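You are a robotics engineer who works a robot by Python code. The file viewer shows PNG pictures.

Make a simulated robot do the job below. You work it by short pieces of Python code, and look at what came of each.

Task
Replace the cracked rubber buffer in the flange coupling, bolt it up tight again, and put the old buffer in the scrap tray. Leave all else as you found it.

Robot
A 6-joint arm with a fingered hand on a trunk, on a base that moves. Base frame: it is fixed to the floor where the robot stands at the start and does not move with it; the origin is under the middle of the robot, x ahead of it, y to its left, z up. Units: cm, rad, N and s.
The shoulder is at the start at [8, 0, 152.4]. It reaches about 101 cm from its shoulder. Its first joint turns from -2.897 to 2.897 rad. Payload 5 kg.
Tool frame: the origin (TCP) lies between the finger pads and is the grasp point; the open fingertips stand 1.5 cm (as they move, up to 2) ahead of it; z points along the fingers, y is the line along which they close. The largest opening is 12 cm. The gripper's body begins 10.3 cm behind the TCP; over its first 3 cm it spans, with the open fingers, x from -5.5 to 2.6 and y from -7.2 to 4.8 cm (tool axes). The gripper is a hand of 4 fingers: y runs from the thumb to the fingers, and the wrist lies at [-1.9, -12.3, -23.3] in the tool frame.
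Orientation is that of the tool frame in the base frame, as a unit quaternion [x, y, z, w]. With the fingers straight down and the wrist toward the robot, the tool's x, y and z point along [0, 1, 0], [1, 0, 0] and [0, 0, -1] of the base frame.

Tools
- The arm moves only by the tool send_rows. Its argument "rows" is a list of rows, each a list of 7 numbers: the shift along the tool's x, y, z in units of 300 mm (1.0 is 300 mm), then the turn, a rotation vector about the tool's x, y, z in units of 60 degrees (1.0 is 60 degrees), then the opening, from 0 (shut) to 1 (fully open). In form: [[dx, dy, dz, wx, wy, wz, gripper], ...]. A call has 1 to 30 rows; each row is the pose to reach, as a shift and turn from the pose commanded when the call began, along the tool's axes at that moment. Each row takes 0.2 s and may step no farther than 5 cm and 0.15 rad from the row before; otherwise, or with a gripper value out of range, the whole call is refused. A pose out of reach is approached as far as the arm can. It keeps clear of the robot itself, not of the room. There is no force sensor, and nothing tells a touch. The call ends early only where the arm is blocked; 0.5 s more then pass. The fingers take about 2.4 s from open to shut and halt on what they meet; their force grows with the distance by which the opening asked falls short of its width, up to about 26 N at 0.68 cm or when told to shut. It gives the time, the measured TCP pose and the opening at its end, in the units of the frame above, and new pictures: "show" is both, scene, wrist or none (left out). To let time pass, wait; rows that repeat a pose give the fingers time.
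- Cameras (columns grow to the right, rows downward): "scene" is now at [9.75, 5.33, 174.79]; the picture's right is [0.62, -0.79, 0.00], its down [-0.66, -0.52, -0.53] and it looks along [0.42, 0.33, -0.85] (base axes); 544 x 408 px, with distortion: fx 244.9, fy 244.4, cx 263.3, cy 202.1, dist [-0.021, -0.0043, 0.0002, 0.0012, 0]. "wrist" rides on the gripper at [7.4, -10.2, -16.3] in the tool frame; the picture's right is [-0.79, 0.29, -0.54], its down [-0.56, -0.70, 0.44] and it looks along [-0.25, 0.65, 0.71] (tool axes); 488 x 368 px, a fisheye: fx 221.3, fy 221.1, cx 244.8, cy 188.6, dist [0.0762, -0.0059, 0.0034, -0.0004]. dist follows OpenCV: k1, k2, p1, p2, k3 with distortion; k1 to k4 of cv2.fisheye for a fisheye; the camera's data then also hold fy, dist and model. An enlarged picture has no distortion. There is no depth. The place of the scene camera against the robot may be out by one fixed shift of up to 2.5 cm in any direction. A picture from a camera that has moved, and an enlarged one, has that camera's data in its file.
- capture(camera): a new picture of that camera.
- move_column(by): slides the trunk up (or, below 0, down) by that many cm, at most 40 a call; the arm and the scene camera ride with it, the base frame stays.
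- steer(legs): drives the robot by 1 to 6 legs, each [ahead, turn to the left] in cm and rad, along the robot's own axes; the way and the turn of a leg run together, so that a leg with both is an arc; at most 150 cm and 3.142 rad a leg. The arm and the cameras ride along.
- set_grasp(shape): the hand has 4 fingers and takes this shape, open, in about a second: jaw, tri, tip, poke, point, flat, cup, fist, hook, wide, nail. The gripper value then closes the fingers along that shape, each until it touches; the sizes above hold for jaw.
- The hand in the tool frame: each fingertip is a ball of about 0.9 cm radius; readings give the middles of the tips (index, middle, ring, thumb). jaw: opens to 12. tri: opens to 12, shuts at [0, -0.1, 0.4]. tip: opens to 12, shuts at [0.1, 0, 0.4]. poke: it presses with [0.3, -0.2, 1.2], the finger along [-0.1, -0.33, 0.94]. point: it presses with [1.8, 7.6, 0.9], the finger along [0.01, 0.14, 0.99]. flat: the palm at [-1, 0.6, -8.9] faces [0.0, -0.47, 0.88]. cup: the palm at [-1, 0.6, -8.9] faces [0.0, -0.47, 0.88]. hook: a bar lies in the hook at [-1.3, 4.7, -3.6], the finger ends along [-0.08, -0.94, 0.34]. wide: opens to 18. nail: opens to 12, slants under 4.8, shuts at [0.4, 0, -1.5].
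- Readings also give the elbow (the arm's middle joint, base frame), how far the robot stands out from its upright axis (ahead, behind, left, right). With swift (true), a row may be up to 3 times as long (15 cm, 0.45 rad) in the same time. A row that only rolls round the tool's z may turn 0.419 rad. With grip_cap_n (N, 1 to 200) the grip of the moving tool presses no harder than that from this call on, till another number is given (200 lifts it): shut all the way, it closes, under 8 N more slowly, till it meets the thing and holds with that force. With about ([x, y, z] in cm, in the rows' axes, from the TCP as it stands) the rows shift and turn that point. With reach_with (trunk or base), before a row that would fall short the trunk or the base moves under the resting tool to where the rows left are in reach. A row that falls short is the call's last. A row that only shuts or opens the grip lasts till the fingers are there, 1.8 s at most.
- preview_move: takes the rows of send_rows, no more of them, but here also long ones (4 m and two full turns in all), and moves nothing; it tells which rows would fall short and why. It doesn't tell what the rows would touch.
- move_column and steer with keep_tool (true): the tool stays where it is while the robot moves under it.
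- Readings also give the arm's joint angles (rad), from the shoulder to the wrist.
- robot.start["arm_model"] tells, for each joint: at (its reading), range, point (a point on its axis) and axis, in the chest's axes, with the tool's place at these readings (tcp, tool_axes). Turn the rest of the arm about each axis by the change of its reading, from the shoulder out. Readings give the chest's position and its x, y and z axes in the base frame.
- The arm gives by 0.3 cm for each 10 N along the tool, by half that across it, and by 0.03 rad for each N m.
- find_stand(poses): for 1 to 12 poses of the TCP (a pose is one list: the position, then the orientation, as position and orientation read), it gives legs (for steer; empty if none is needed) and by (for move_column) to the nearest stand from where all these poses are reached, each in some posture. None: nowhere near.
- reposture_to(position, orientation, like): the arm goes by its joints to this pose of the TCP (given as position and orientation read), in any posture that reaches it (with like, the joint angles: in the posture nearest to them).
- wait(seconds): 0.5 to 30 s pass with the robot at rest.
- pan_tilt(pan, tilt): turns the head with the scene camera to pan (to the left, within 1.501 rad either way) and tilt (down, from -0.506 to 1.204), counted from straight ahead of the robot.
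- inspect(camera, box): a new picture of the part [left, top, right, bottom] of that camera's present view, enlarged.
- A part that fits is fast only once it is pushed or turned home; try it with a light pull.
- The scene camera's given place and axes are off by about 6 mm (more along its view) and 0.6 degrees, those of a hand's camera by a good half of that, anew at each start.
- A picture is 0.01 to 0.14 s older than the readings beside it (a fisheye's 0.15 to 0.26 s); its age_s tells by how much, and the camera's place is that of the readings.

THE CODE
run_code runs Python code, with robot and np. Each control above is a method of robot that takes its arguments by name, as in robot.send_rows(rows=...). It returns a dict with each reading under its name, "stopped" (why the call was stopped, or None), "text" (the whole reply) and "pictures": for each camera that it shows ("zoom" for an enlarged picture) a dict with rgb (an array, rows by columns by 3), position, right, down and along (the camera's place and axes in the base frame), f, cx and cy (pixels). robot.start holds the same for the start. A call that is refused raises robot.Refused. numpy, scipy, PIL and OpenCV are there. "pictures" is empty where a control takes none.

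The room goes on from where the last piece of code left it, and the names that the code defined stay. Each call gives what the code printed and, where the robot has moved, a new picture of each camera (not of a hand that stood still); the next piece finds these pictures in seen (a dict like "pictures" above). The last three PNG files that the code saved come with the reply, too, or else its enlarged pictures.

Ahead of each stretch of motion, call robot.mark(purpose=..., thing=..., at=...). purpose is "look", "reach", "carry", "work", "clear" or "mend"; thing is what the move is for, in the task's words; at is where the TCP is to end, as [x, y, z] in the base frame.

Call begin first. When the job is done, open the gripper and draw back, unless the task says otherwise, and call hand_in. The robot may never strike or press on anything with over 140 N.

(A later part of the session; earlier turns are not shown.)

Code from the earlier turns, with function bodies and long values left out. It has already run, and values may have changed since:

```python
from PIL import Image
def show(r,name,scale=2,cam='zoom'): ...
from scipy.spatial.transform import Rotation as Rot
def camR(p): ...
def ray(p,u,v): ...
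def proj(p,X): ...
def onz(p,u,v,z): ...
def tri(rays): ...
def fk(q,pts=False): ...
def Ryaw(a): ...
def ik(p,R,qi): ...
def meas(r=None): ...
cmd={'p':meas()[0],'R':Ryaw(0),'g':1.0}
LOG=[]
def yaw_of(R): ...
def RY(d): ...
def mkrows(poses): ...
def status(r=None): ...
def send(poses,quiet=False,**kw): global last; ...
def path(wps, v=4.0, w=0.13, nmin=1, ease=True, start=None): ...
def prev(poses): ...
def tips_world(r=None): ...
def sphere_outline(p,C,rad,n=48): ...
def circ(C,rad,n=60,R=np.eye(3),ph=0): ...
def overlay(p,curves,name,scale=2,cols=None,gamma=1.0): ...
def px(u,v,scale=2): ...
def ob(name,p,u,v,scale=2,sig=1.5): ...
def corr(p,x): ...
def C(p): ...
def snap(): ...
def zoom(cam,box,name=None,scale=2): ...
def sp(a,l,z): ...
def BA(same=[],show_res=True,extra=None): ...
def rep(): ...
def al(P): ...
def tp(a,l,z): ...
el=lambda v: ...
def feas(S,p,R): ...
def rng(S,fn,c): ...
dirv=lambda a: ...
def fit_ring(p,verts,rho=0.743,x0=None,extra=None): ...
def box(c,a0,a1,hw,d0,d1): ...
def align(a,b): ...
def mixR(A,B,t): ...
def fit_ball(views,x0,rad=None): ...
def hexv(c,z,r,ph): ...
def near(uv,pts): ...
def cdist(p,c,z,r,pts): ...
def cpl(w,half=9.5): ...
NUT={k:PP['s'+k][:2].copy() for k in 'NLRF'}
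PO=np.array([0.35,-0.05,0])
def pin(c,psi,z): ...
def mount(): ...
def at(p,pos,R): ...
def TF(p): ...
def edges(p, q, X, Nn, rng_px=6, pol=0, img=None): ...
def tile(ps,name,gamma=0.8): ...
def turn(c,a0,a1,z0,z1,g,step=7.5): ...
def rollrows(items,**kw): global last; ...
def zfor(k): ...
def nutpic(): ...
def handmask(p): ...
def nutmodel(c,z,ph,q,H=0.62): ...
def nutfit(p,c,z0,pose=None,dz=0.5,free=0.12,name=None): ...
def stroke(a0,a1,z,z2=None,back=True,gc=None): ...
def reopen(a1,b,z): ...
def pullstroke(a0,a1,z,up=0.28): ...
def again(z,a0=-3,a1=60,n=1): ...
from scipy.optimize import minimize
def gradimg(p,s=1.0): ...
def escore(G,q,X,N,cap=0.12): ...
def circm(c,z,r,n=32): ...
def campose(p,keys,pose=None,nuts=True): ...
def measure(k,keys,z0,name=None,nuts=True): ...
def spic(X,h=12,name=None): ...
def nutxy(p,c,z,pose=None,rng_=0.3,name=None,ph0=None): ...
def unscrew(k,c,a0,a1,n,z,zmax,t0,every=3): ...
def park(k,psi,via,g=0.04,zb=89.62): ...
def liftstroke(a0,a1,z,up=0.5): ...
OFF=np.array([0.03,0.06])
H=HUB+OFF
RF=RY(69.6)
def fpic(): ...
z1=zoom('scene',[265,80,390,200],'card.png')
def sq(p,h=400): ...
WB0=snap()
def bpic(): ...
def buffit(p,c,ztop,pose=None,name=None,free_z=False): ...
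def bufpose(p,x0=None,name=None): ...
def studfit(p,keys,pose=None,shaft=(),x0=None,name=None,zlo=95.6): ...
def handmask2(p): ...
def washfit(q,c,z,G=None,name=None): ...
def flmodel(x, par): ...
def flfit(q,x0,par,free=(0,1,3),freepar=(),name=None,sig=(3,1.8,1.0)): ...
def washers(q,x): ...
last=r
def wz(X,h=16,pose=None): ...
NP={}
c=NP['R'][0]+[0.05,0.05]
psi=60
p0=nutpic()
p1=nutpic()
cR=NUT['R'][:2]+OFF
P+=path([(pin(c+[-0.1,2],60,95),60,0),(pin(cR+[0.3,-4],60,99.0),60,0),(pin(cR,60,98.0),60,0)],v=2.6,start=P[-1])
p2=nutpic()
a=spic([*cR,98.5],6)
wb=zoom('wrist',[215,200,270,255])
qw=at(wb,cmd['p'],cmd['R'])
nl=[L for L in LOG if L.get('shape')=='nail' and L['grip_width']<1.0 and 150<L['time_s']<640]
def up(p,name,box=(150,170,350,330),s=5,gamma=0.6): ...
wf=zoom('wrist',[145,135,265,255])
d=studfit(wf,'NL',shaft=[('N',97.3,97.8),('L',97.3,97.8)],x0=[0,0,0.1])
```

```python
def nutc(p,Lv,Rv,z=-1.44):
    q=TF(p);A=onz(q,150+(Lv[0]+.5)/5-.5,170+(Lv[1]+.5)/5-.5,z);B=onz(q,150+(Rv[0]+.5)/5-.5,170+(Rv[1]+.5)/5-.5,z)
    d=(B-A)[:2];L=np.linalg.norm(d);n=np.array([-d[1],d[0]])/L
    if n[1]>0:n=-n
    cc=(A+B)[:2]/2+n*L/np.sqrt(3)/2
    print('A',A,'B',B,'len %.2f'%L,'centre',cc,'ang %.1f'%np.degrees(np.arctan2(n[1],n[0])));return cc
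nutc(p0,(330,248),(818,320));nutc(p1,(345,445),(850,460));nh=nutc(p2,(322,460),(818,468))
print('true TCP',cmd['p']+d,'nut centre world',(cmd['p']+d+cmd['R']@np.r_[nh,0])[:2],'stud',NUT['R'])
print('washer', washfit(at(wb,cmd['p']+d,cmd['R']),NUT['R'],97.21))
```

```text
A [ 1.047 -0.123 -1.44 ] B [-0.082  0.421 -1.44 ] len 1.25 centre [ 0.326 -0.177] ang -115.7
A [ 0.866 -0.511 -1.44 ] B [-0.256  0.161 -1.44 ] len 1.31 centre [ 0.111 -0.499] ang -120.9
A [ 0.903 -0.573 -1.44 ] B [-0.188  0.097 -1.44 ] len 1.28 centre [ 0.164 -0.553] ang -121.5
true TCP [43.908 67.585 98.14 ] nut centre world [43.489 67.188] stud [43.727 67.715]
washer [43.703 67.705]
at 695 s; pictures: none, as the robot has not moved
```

```python
cmd['p']=cmd['p']+[-0.12,0,0.11]
PO0=PO.copy()
tgt=cmd['p'][:2]+[0.22,0.49];print(tgt, 'implied nut offset',cmd['R'].T@np.r_[cR-tgt,0])
send([(np.r_[tgt,z],RY(60),0.0) for z in(97.8,97.45,97.2,97.0,96.85)]);p3=nutpic();print(last['fingertips'])
up(p3,'a.png');tile([p2,p3],'f.png')
wf=zoom('wrist',[145,130,265,250]);d=studfit(wf,'NL',shaft=[('N',97.3,97.8),('L',97.3,97.8)],x0=[0,0,0.]);print(d)
```

```text
[44.185 68.133] implied nut offset [ 0.192 -0.524  0.   ]
t 696.3 pos [44.3  68.   96.91] yaw 59.87 z-axis [-0.002  0.001 -1.   ] err [ 0.115 -0.133  0.06 ] grip 0.41 stopped None
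[[0.44, 1.0, -1.31], [-1.11, -0.31, -6.76], [-3.29, -0.57, -7.5], [0.26, -1.54, -1.65]]
[ 0.092 -0.135  0.155]
at 696 s; pictures: scene, wrist, a.png, f.png
```

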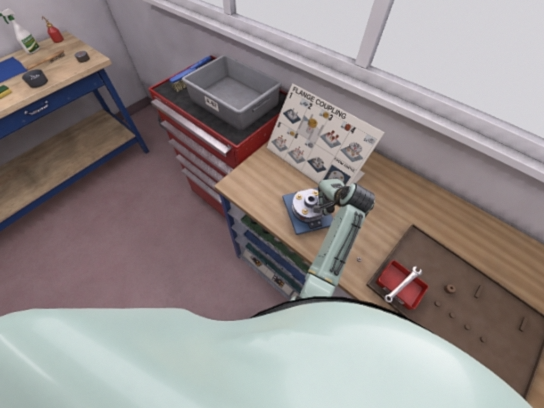

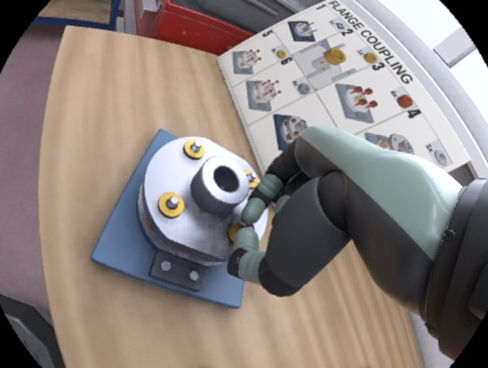

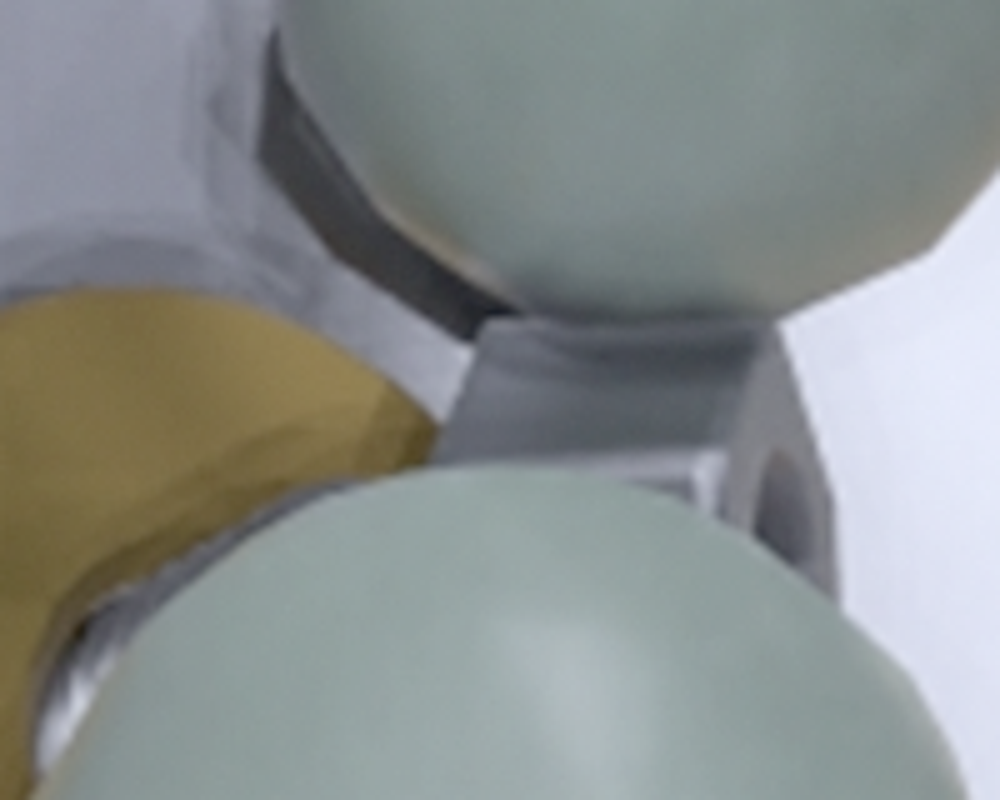

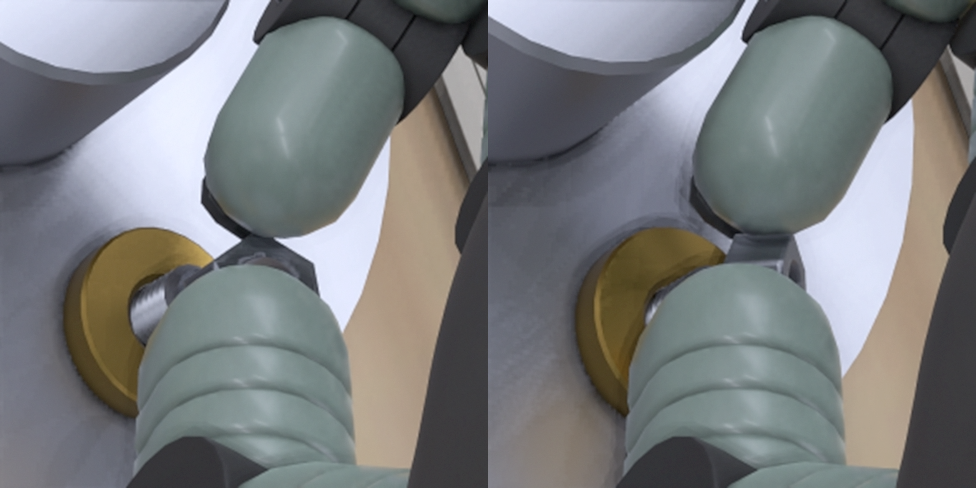

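```python
robot.mark(purpose='mend',thing='nut',at=[46.3,70.9,96.0])
def nutat(c,psi,z,nh=np.array([0.14,-0.52])): return np.r_[c[0],c[1],z]-RY(psi)@np.r_[nh,0]
def rad(r,a): return H+r*np.array([np.cos(np.radians(a)),np.sin(np.radians(a))])
P=path([((*tgt,98.2),60,0),(nutat(rad(5.6,-32),67,98.2),67,0),(nutat(rad(5.9,-20),70,96.9),70,0)],v=1.3)
P+=[(nutat(rad(r_,-20),70,z),RY(70),0.0) for r_,z in((5.8,96.55),(5.6,96.35),(5.35,96.18),(5.1,96.02),(4.9,95.92))]
send(P);p4=nutpic();print(last['fingertips']);up(p4,'a.png');tile([p1,p2,p4],'f.png')
```

```text
t 699.2 pos [46.83 70.8  96.09] yaw 69.49 z-axis [ 0.     0.002 -1.   ] err [ 0.113 -0.009  0.17 ] grip 0.0 stopped None
[[0.61, 0.45, -1.52], [-1.11, -0.31, -6.76], [-3.33, -0.57, -7.63], [0.33, -1.11, -1.74]]
at 699 s; pictures: scene, wrist, a.png, f.png
```

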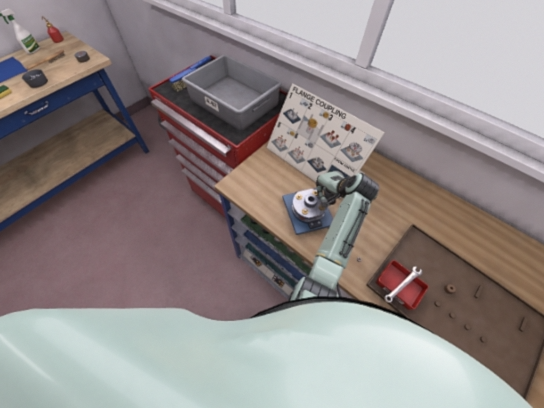

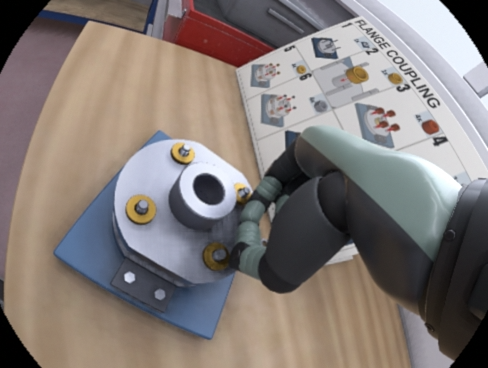

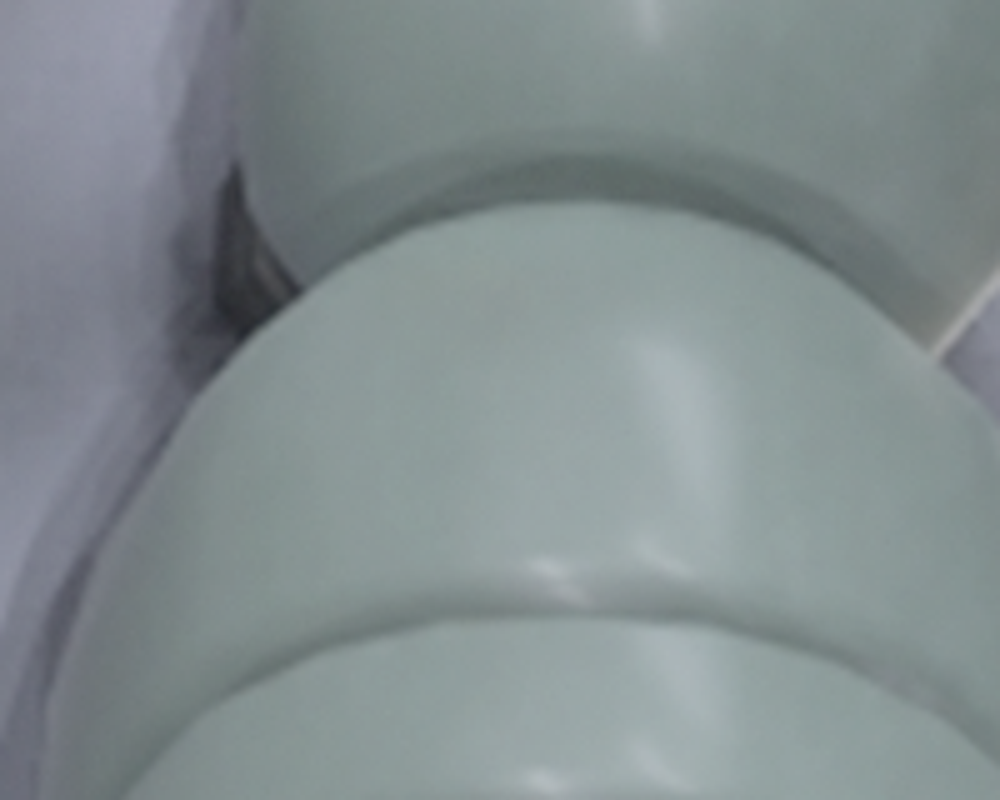

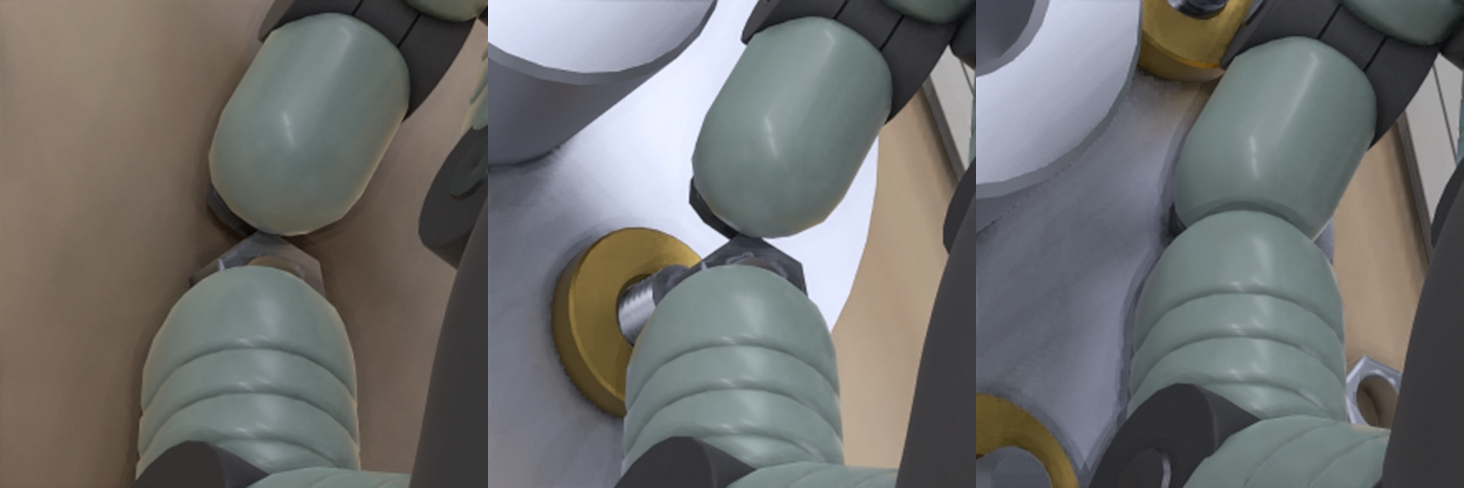

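```python
q=at(p4,cmd['p'],cmd['R']);X=onz(q,400,397,91.08);print(X)
p=wz(X,h=25);Image.fromarray(p['rgb']).resize((732,732),Image.LANCZOS).save('a.png')
print(nutxy(p,X[:2],91.08,rng_=0.4,name='b.png'))
s=zoom('scene',[270,160,400,270],'s.png')
```

```text
[53.015 72.157 91.08 ]
(array([53.053, 72.362]), 41.7, 1.99)
at 699 s; pictures: a.png, b.png, s.png
```

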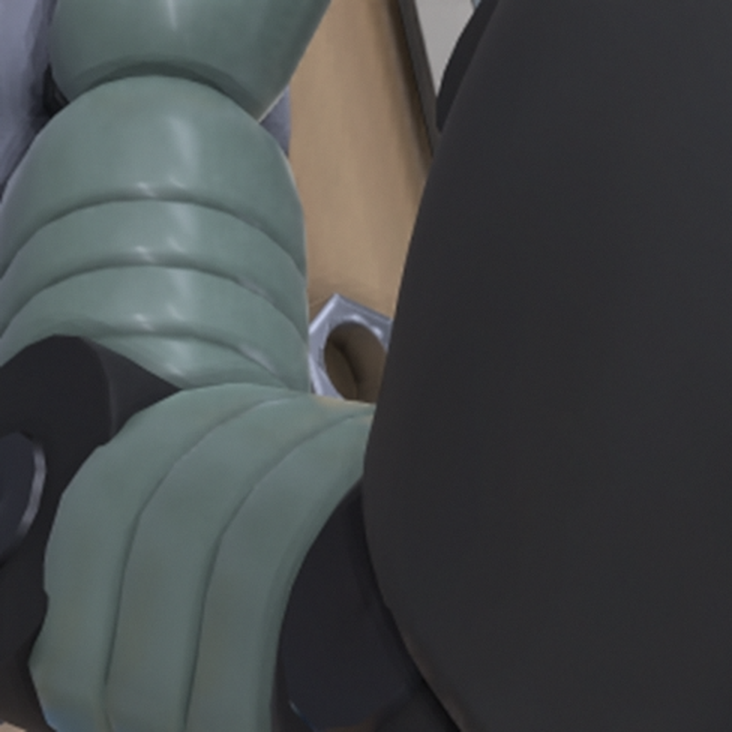

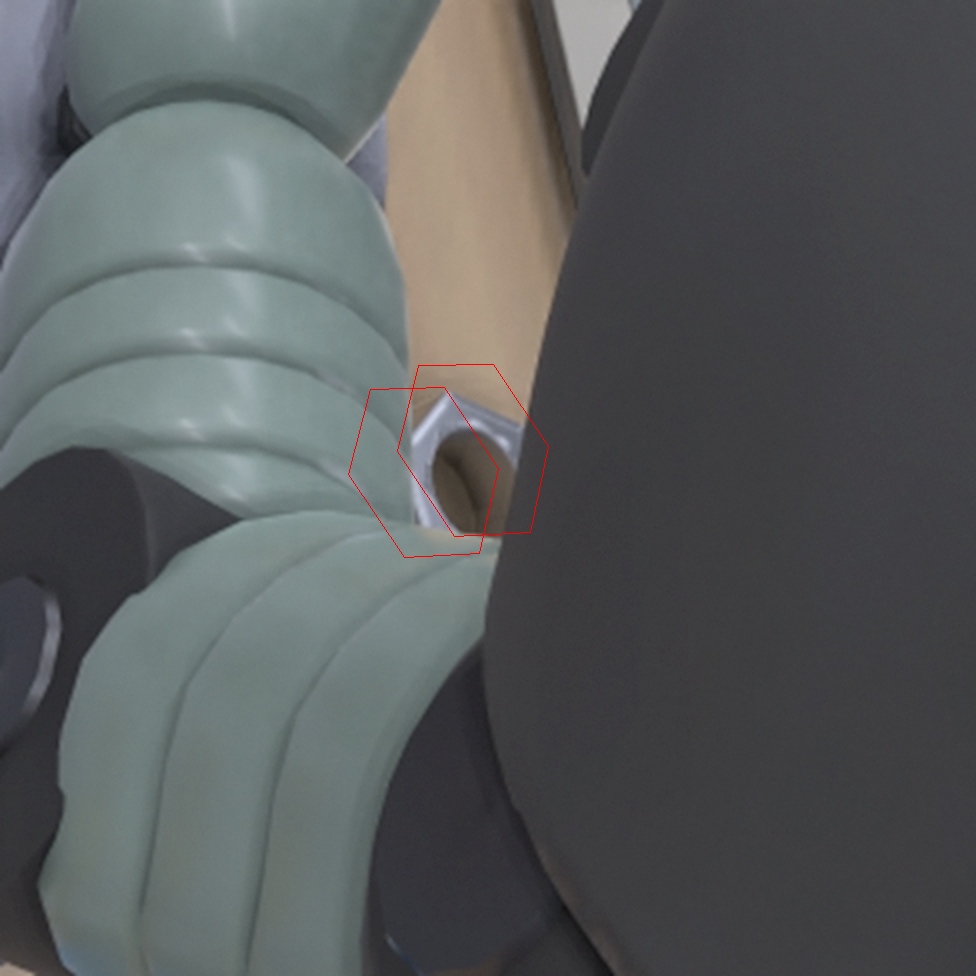

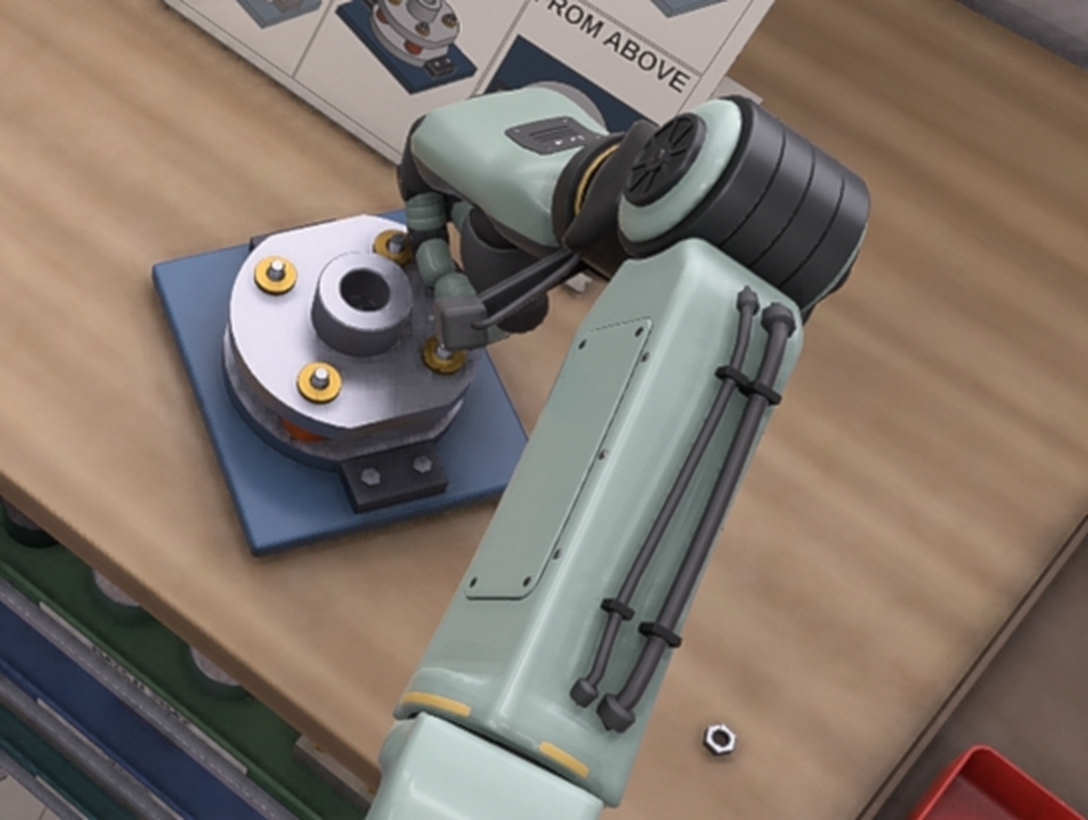

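```python
q=at(p,cmd['p'],cmd['R'])
V=[onz(q,*px(u,v),91.08) for u,v in((412,442),(447,390),(524,426))];print(V,[np.degrees(np.arctan2(*(V[i+1]-V[i])[1::-1])) for i in(0,1)],[np.linalg.norm(V[i+1]-V[i]) for i in(0,1)])
cD=(V[0]+V[2]-V[1])[:2];print('centre',cD, onz(q,*px(474,482),91.08))
qs=C(s)
for n,(u,v) in dict(pl1=(152,264),pl2=(252,548),pl3=(508,400),pl4=(522,430),pl5=(490,358),pl6=(405,210)).items(): print(n,onz(qs,*px(u,v),91.75))
# card corners from two views
sc=C(z1);wb_=at(WB0,np.array([56,53,93.53]),RF)
for n,a_,b_ in(('br',(627,812),(470,270)),('tr',(928,362),(868,115)),('bl',(131,467),(429,32))):
    print(n,tri([ray(sc,*px(*a_)),ray(wb_,*px(*b_))]))
for nm,pp,pos in(('p2',p2,np.array([43.966,67.643,98.11])),('p3',p3,np.r_[tgt,96.9])):
    wv=washfit(at(pp,pos,RY(60)),NUT['R'],97.21);print(nm,'washer in tool',RY(60).T@np.r_[wv-pos[:2],0])
```

```text
[array([52.463, 72.31 , 91.08 ]), array([52.819, 72.778, 91.08 ]), array([53.55 , 72.631, 91.08 ])] [np.float64(52.74777978961995), np.float64(-11.402642565437258)] [np.float64(0.5881656670944331), np.float64(0.7452192111295382)]
centre [53.193 72.163] [53.033 72.105 91.08 ]
pl1 [37.188 83.325 91.75 ]
pl2 [30.793 66.708 91.75 ]
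pl3 [47.341 65.534 91.75 ]
pl4 [46.685 63.784 91.75 ]
pl5 [48.353 67.995 91.75 ]
pl6 [51.162 77.966 91.75 ]
br (array([56.661, 68.878, 90.153]), [0.11, 0.11])
tr (array([ 71.168,  71.458, 116.468]), [0.19, 0.19])
bl (array([ 48.31 , 109.46 ,  91.249]), [0.34, 0.34])
p2 washer in tool [ 0.245 -0.019  0.   ]
p3 washer in tool [ 0.406 -0.608  0.   ]
at 699 s; pictures: none, as the robot has not moved
```

```python
NH=np.array([0.42,-0.35])
cD=np.array([53.08,72.13]);psi=90
robot.mark(purpose='mend',thing='nut',at=[float(v) for v in nutat(cD,psi,89.6,NH)])
P=path([((*cmd['p'][:2],97.6),70,0.03),((51,72.2,97.8),83,0.18),(nutat(cD,psi,94.5,NH),psi,0.22),(nutat(cD,psi,90.6,NH),psi,0.22)],v=2.2)
send(P);p0=nutpic();res=nutxy(p0,cD,91.08,rng_=0.4,name='b.png');print(res,last['fingertips'])
s=spic([54,73,96],32,'s.png')
```

```text
t 701.5 pos [53.34 72.42 90.65] yaw 89.66 z-axis [ 0.002  0.004 -1.   ] err [-0.16 -0.06  0.05] grip 2.63 stopped None
(array([53.354, 71.985]), 16.8, 3.06) [[0.34, 2.32, -1.37], [-1.08, -0.36, -5.56], [-3.24, -0.81, -6.56], [0.29, -2.3, -1.58]]
at 701 s; pictures: scene, wrist, b.png, s.png
```

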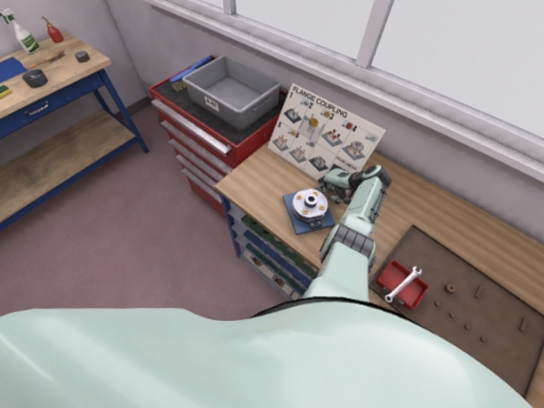

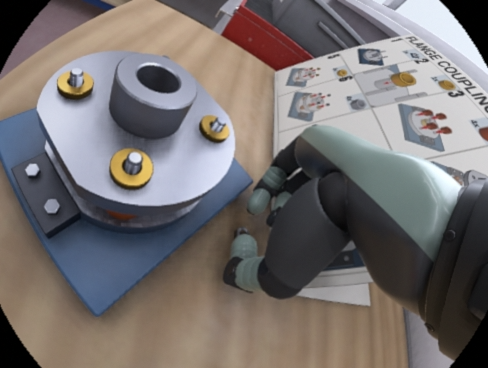

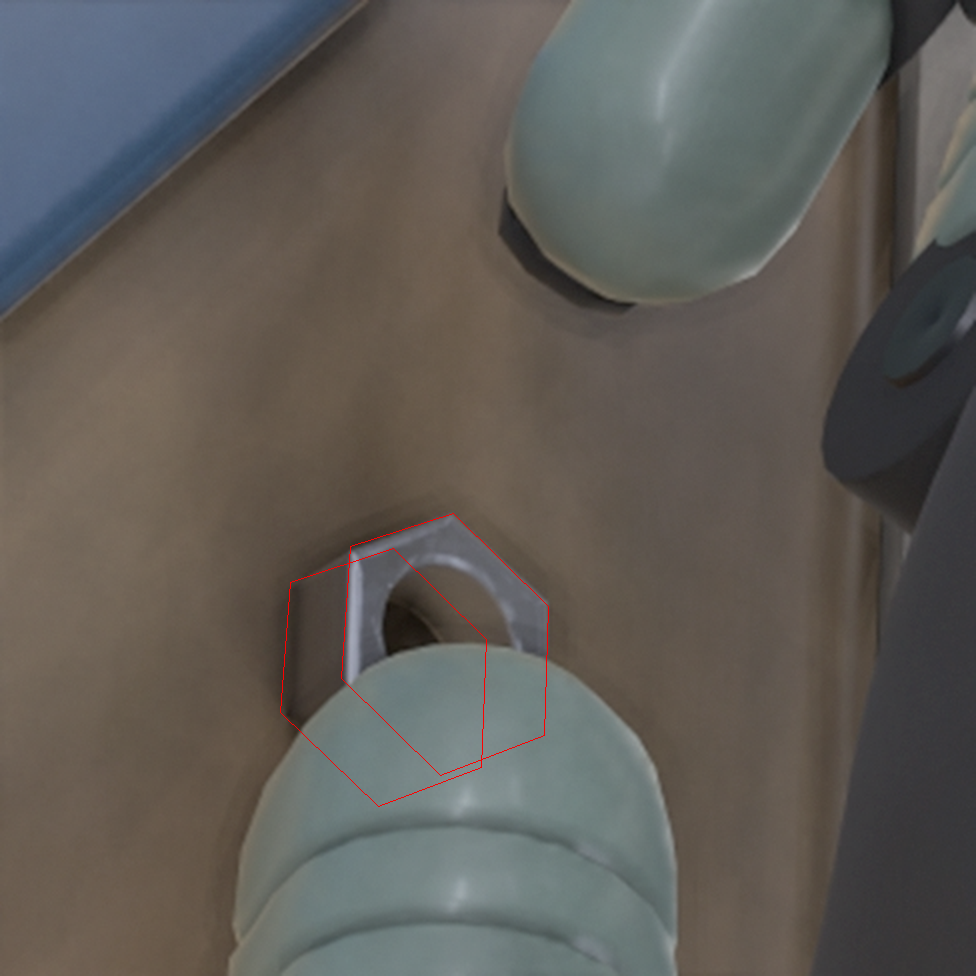

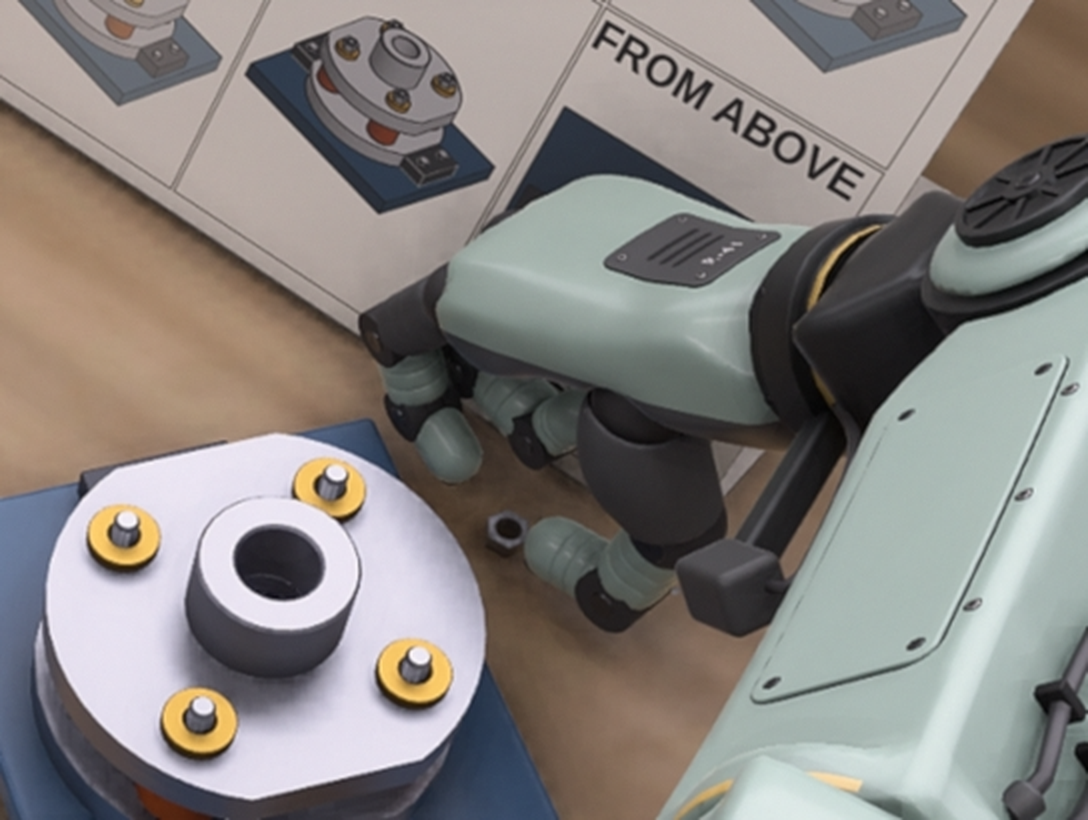

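```python
cD=res[0];psi=85
send([(nutat(cD,87,90.3,NH),RY(87),0.22),(nutat(cD,psi,89.9,NH),RY(psi),0.22),(nutat(cD,psi,89.6,NH),RY(psi),0.22)]);p0=nutpic()
def intool(p,c,z=91.08,ph0=None,rng_=0.24,name=None):
    r_=nutxy(p,c,z,rng_=rng_,ph0=ph0,name=name);t=cmd['R'].T@np.r_[r_[0]-cmd['p'][:2],0];print('nut',r_,'in tool',t[:2]);return r_[0],t[:2]
intool(p0,cD,name='b.png');print(last['fingertips'])
```

```text
t 702.6 pos [53.94 72.08 89.56] yaw 84.84 z-axis [-0.004  0.004 -1.   ] err [ 0.137 -0.217 -0.04 ] grip 2.63 stopped None
nut (array([53.276, 72.055]), 19.2, 5.16) in tool [ 0.504 -0.287]
[[0.34, 2.32, -1.37], [-1.08, -0.36, -5.56], [-3.32, -0.96, -6.49], [0.29, -2.3, -1.58]]
at 703 s; pictures: scene, wrist, b.png
```

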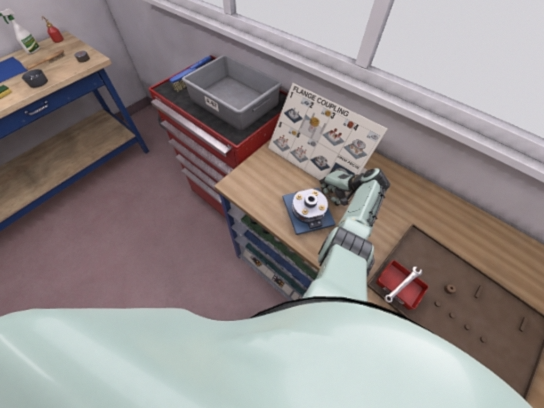

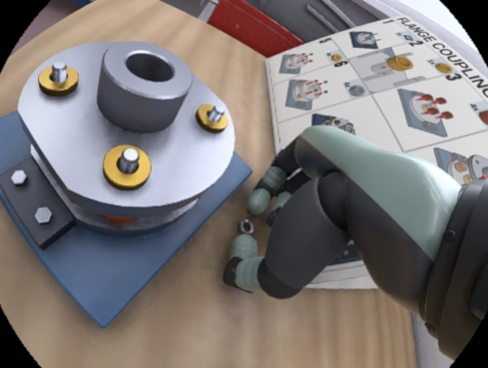

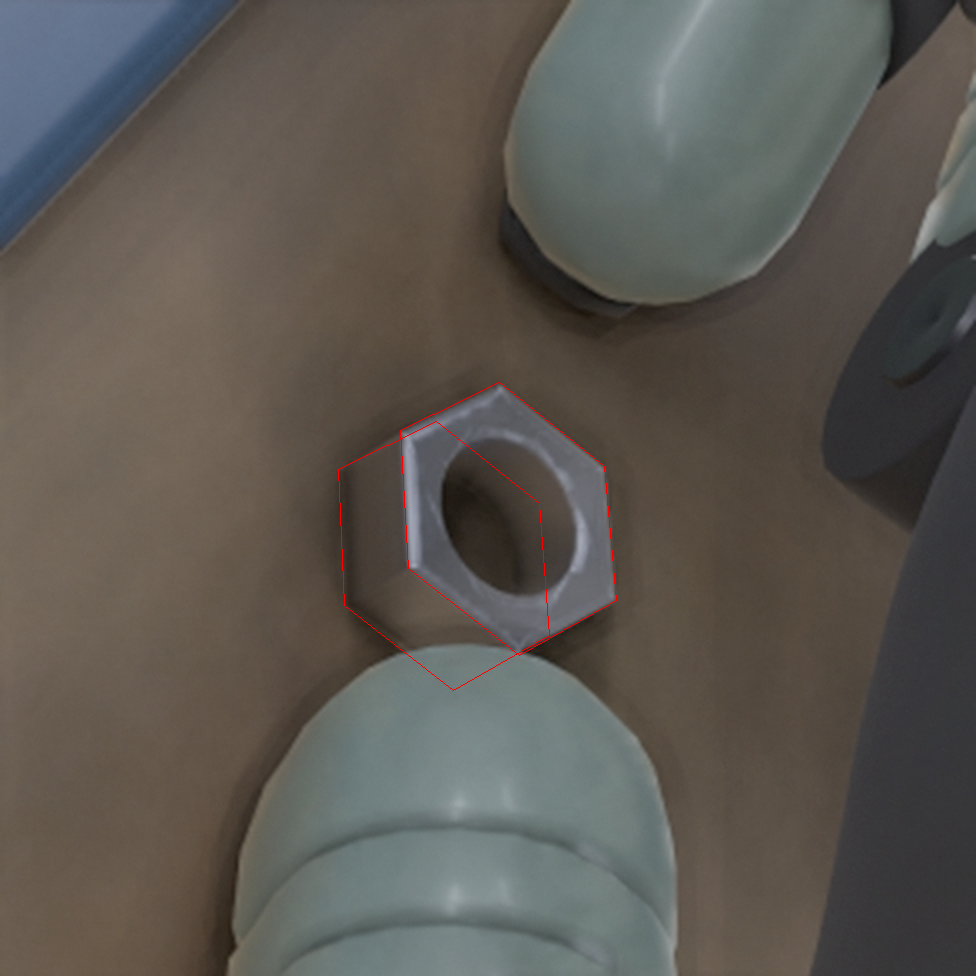

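```python
send([(cmd['p'],cmd['R'],0.0)],grip_cap_n=5);p1=nutpic();print(last['fingertips']);up(p1,'a.png')
s=spic([*cD,91.2],4,'s.png')
```

```text
t 704.3 pos [53.95 72.09 89.59] yaw 84.84 z-axis [-0.008  0.002 -1.   ] err [ 0.147 -0.207 -0.01 ] grip 0.6 stopped None
[[0.54, 1.07, -1.36], [-1.05, -0.42, -6.14], [-3.32, -0.72, -7.1], [0.34, -1.68, -1.69]]
at 704 s; pictures: scene, wrist, a.png, s.png
```

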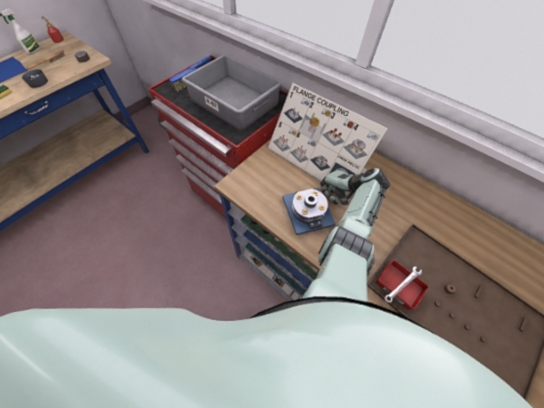

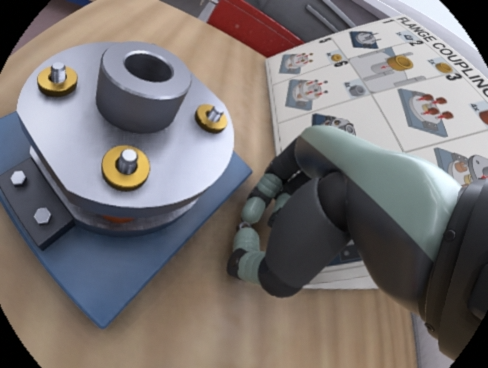

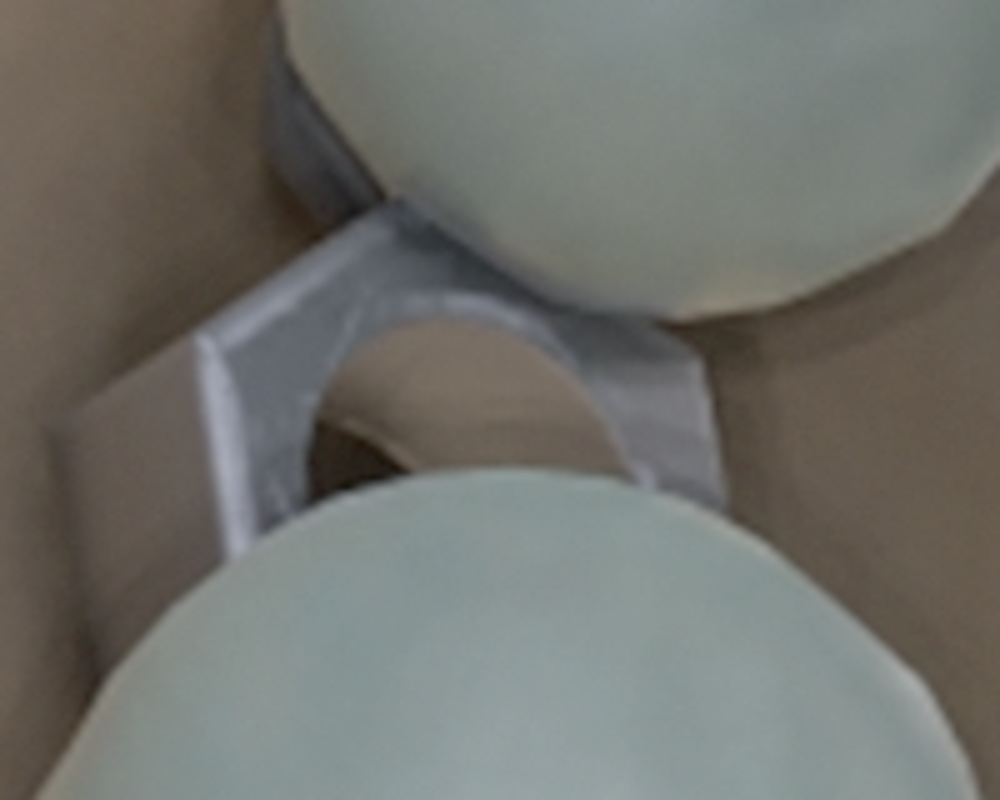

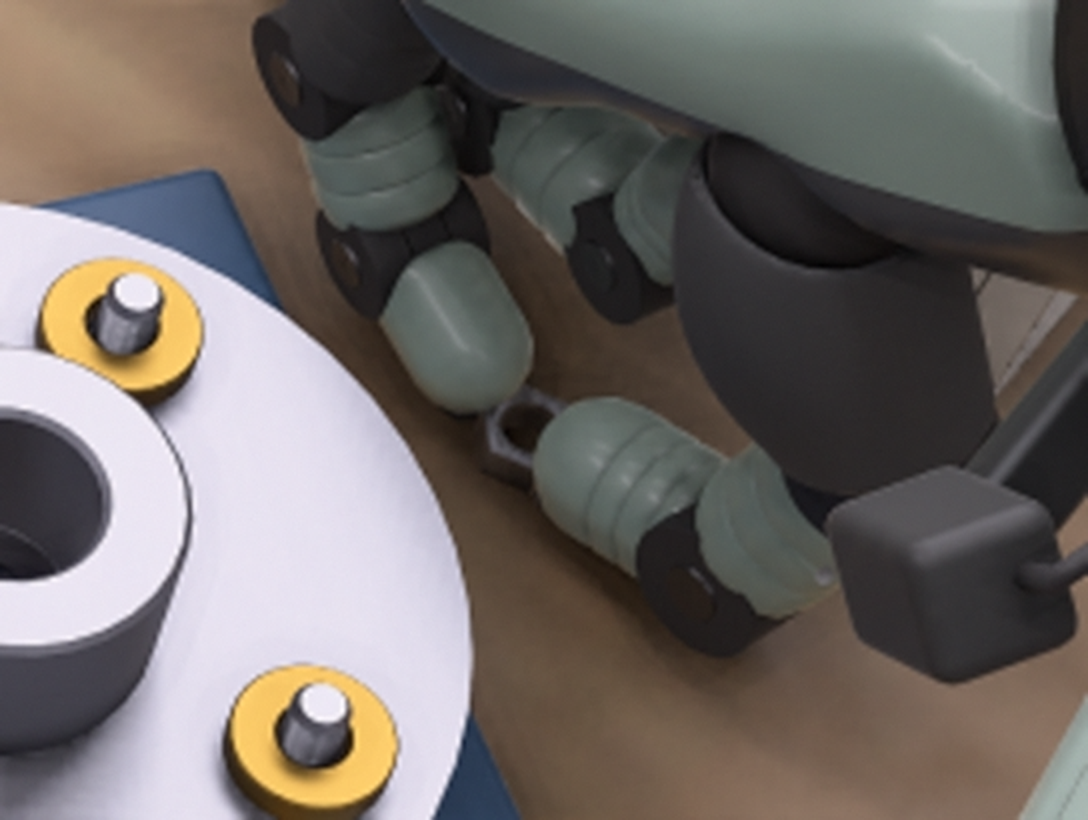

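```python
nh=nutc(p1,(200,335),(700,360),z=-1.47)
robot.mark(purpose='carry',thing='nut',at=[float(v) for v in nutat(cR,60,96.9,nh)])
x0=cmd['p'][:2]
P=[(np.r_[x0,z],cmd['R'],0.0) for z in(90.2,91.0,91.8)]
P+=path([((*x0,95.5),83,0),((50,70,98.8),70,0),(nutat(cR+[1.2,0.3],60,98.8,nh),60,0),(nutat(cR,60,98.1,nh),60,0)],v=2.2,start=P[-1])+[(nutat(cR,60,z,nh),RY(60),0.) for z in(97.7,97.5)]
send(P,grip_cap_n=5);p2=nutpic();print(last['fingertips']);up(p2,'a.png',box=(50,170,350,430),s=4);tile([p1,p2],'f.png')
```

```text
A [ 1.266 -0.5   -1.47 ] B [ 0.17  0.14 -1.47] len 1.27 centre [ 0.533 -0.497] ang -120.3
t 707.4 pos [44.63 67.89 97.52] yaw 59.98 z-axis [-0.003 -0.003 -1.   ] err [ 0.163 -0.048  0.02 ] grip 0.46 stopped None
[[0.54, 1.07, -1.36], [-1.04, -0.36, -6.36], [-3.3, -0.72, -7.31], [0.28, -1.68, -1.54]]
at 707 s; pictures: scene, wrist, a.png, f.png
```

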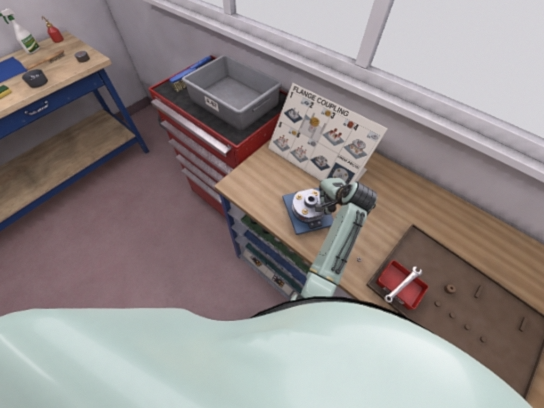

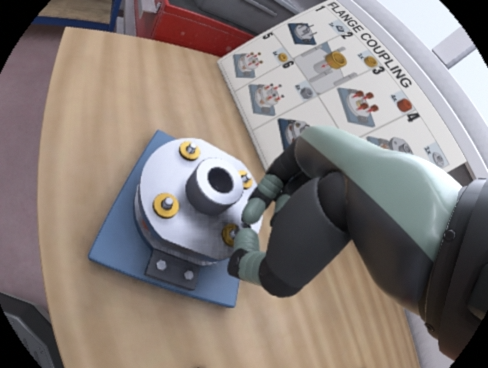

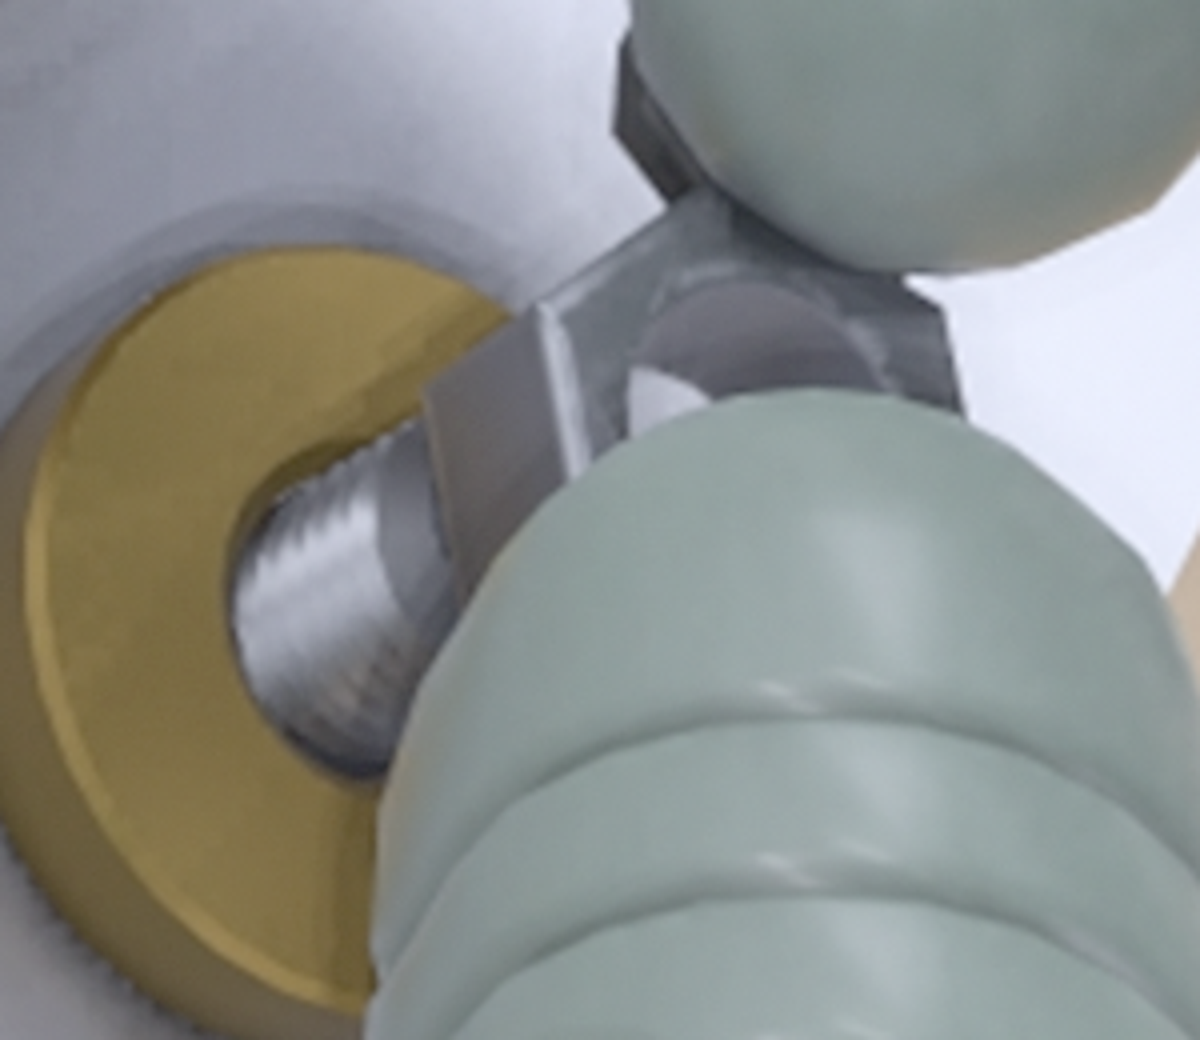

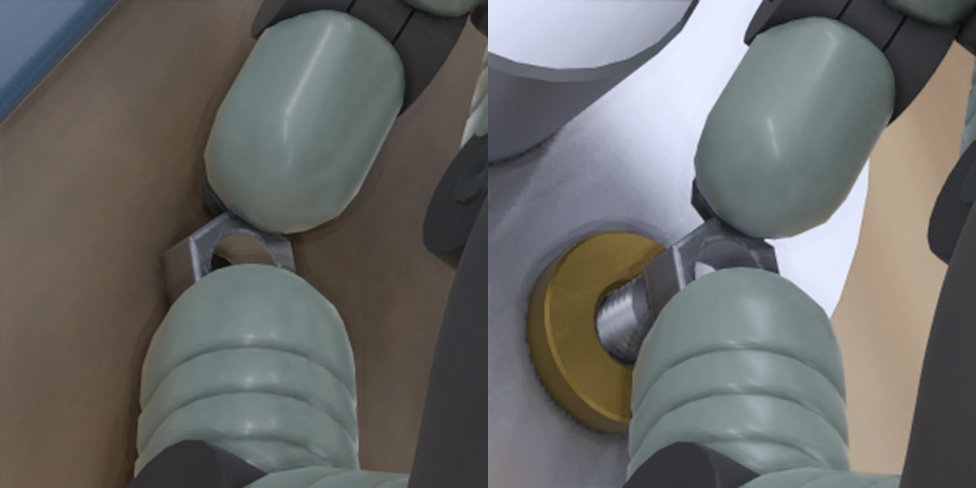

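```python
def stud_tool(p,zt,c0,name=None,wz_=True):
    # stud and washer in the tool frame; zt: tool z of the stud's top
    q=TF(p);v=q['position'][:2]-c0;v/=np.linalg.norm(v);s=np.array([-v[1],v[0]]);a0=np.arctan2(v[1],v[0])
    def arc(c,z,r,h,n=30):
        t=a0+np.linspace(-h,h,n);u=np.c_[np.cos(t),np.sin(t),0*t];return np.r_[c,z]+r*u,np.r_[c,z]+(r+.05)*u
    def wmodel(c): return [arc(c,zt+0.75+0.05,1.1,2.0,60),arc(c,zt+0.75,1.04,2.0,60),arc(c,zt+0.75,0.505,1.6,30),arc(c,zt+1.13,1.1,1.3,30)]
    def smodel(c):
        M=[arc(c,zt+0.125,0.395,1.2)]
        zz=zt+np.linspace(0.15,0.7,14)
        for sg in(-1,1): M.append((np.c_[np.tile(c+sg*0.395*s,(14,1)),zz],np.c_[np.tile(c+sg*0.45*s,(14,1)),zz]))
        return M
    out=[]
    for md,rg in((wmodel,0.4),(smodel,0.1)):
        def f(x,G):
            M=md(x);return -escore(G,q,np.vstack([a for a,b in M]),np.vstack([b for a,b in M]),0.05)
        G=gradimg(p,2.2);cc=c0 if not out else out[0]
        x=min((cc+[a,b] for a in np.arange(-rg,rg+1e-6,0.025) for b in np.arange(-rg,rg+1e-6,0.025)),key=lambda x:f(x,G))
        G=gradimg(p,1.3);x=minimize(f,x,args=(G,),method='Nelder-Mead',options=dict(initial_simplex=x+np.r_[np.zeros((1,2)),0.02*np.eye(2)],xatol=0.002,fatol=1e-4)).x
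        out.append(x)
    return out,[a for a,b in wmodel(out[0])+smodel(out[1])]
def nut_tool(p,x0,z,tilt=False):
    q=TF(p)
    def model(x):
        Rm=Rot.from_rotvec([x[3],x[4],0]).as_matrix()@Rot.from_euler('z',x[2],degrees=True).as_matrix();cen=np.r_[x[:2],z+0.32]
        V=hexv([0,0],-0.32,0.735,0);t=np.linspace(0.08,0.92,10);M=[]
        for i in range(6):
            a,b=V[i],V[(i+1)%6];n=np.r_[((a+b)/2)[:2],0];n/=np.linalg.norm(n);P=a+np.outer(t,b-a);M.append((P,P+0.05*n))
            if i in(4,5): M.append((P+[0,0,0.62],P+[0,0,0.62]+0.05*n))
        P=V[0]+np.outer(t,[0,0,0.62]);M.append((P,P+[0.03,0.04,0]))
        P=circ([0,0,-0.32],0.425,30);M.append((P,P+P*[0.1,0.1,0]))
        return [(a@Rm.T+cen,b@Rm.T+cen) for a,b in M]
    n=5 if tilt else 3
    def f(y,G):
        M=model(np.r_[y,np.zeros(5-n)]);return -escore(G,q,np.vstack([a for a,b in M]),np.vstack([b for a,b in M]),0.04)
    y=np.r_[x0,np.zeros(5)][:n]
    for s in(2.2,1.2):
        G=gradimg(p,s);y=minimize(f,y,args=(G,),method='Nelder-Mead',options=dict(initial_simplex=y+np.r_[np.zeros((1,n)),np.diag([.03,.03,3,.05,.05][:n])],xatol=0.002,fatol=1e-4)).x
    x=np.r_[y,np.zeros(5-n)];return x,[a for a,b in model(x)]
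def look(p,nh,zn,ztcp,name='a.png',tilt=True):
    (wv,sv),cur=stud_tool(p,ztcp-97.96,np.array(nh));x,c2=nut_tool(p,nh,zn,tilt)
    print('washer',wv,'stud',sv,'nut',x[:2],'ang %.1f'%x[2],'tilt',np.degrees(x[3:]),'stud-nut',sv-x[:2])
    overlay(TF(p),cur+c2,name,cols=[(255,0,0)]*len(cur)+[(0,255,255)]*len(c2),gamma=0.7);return sv,x
x,_=nut_tool(p1,nh,-1.49,True);print('bench',x[:3],np.degrees(x[3:]))
sv,x=look(p2,nh,-1.41,97.5)
```

```text
bench [ 0.554 -0.51  -0.304] [ 1.658 -1.401]
washer [ 0.672 -0.592] stud [ 0.695 -0.556] nut [ 0.577 -0.531] ang 0.3 tilt [-3.568  4.117] stud-nut [ 0.117 -0.025]
at 707 s; pictures: a.png
```

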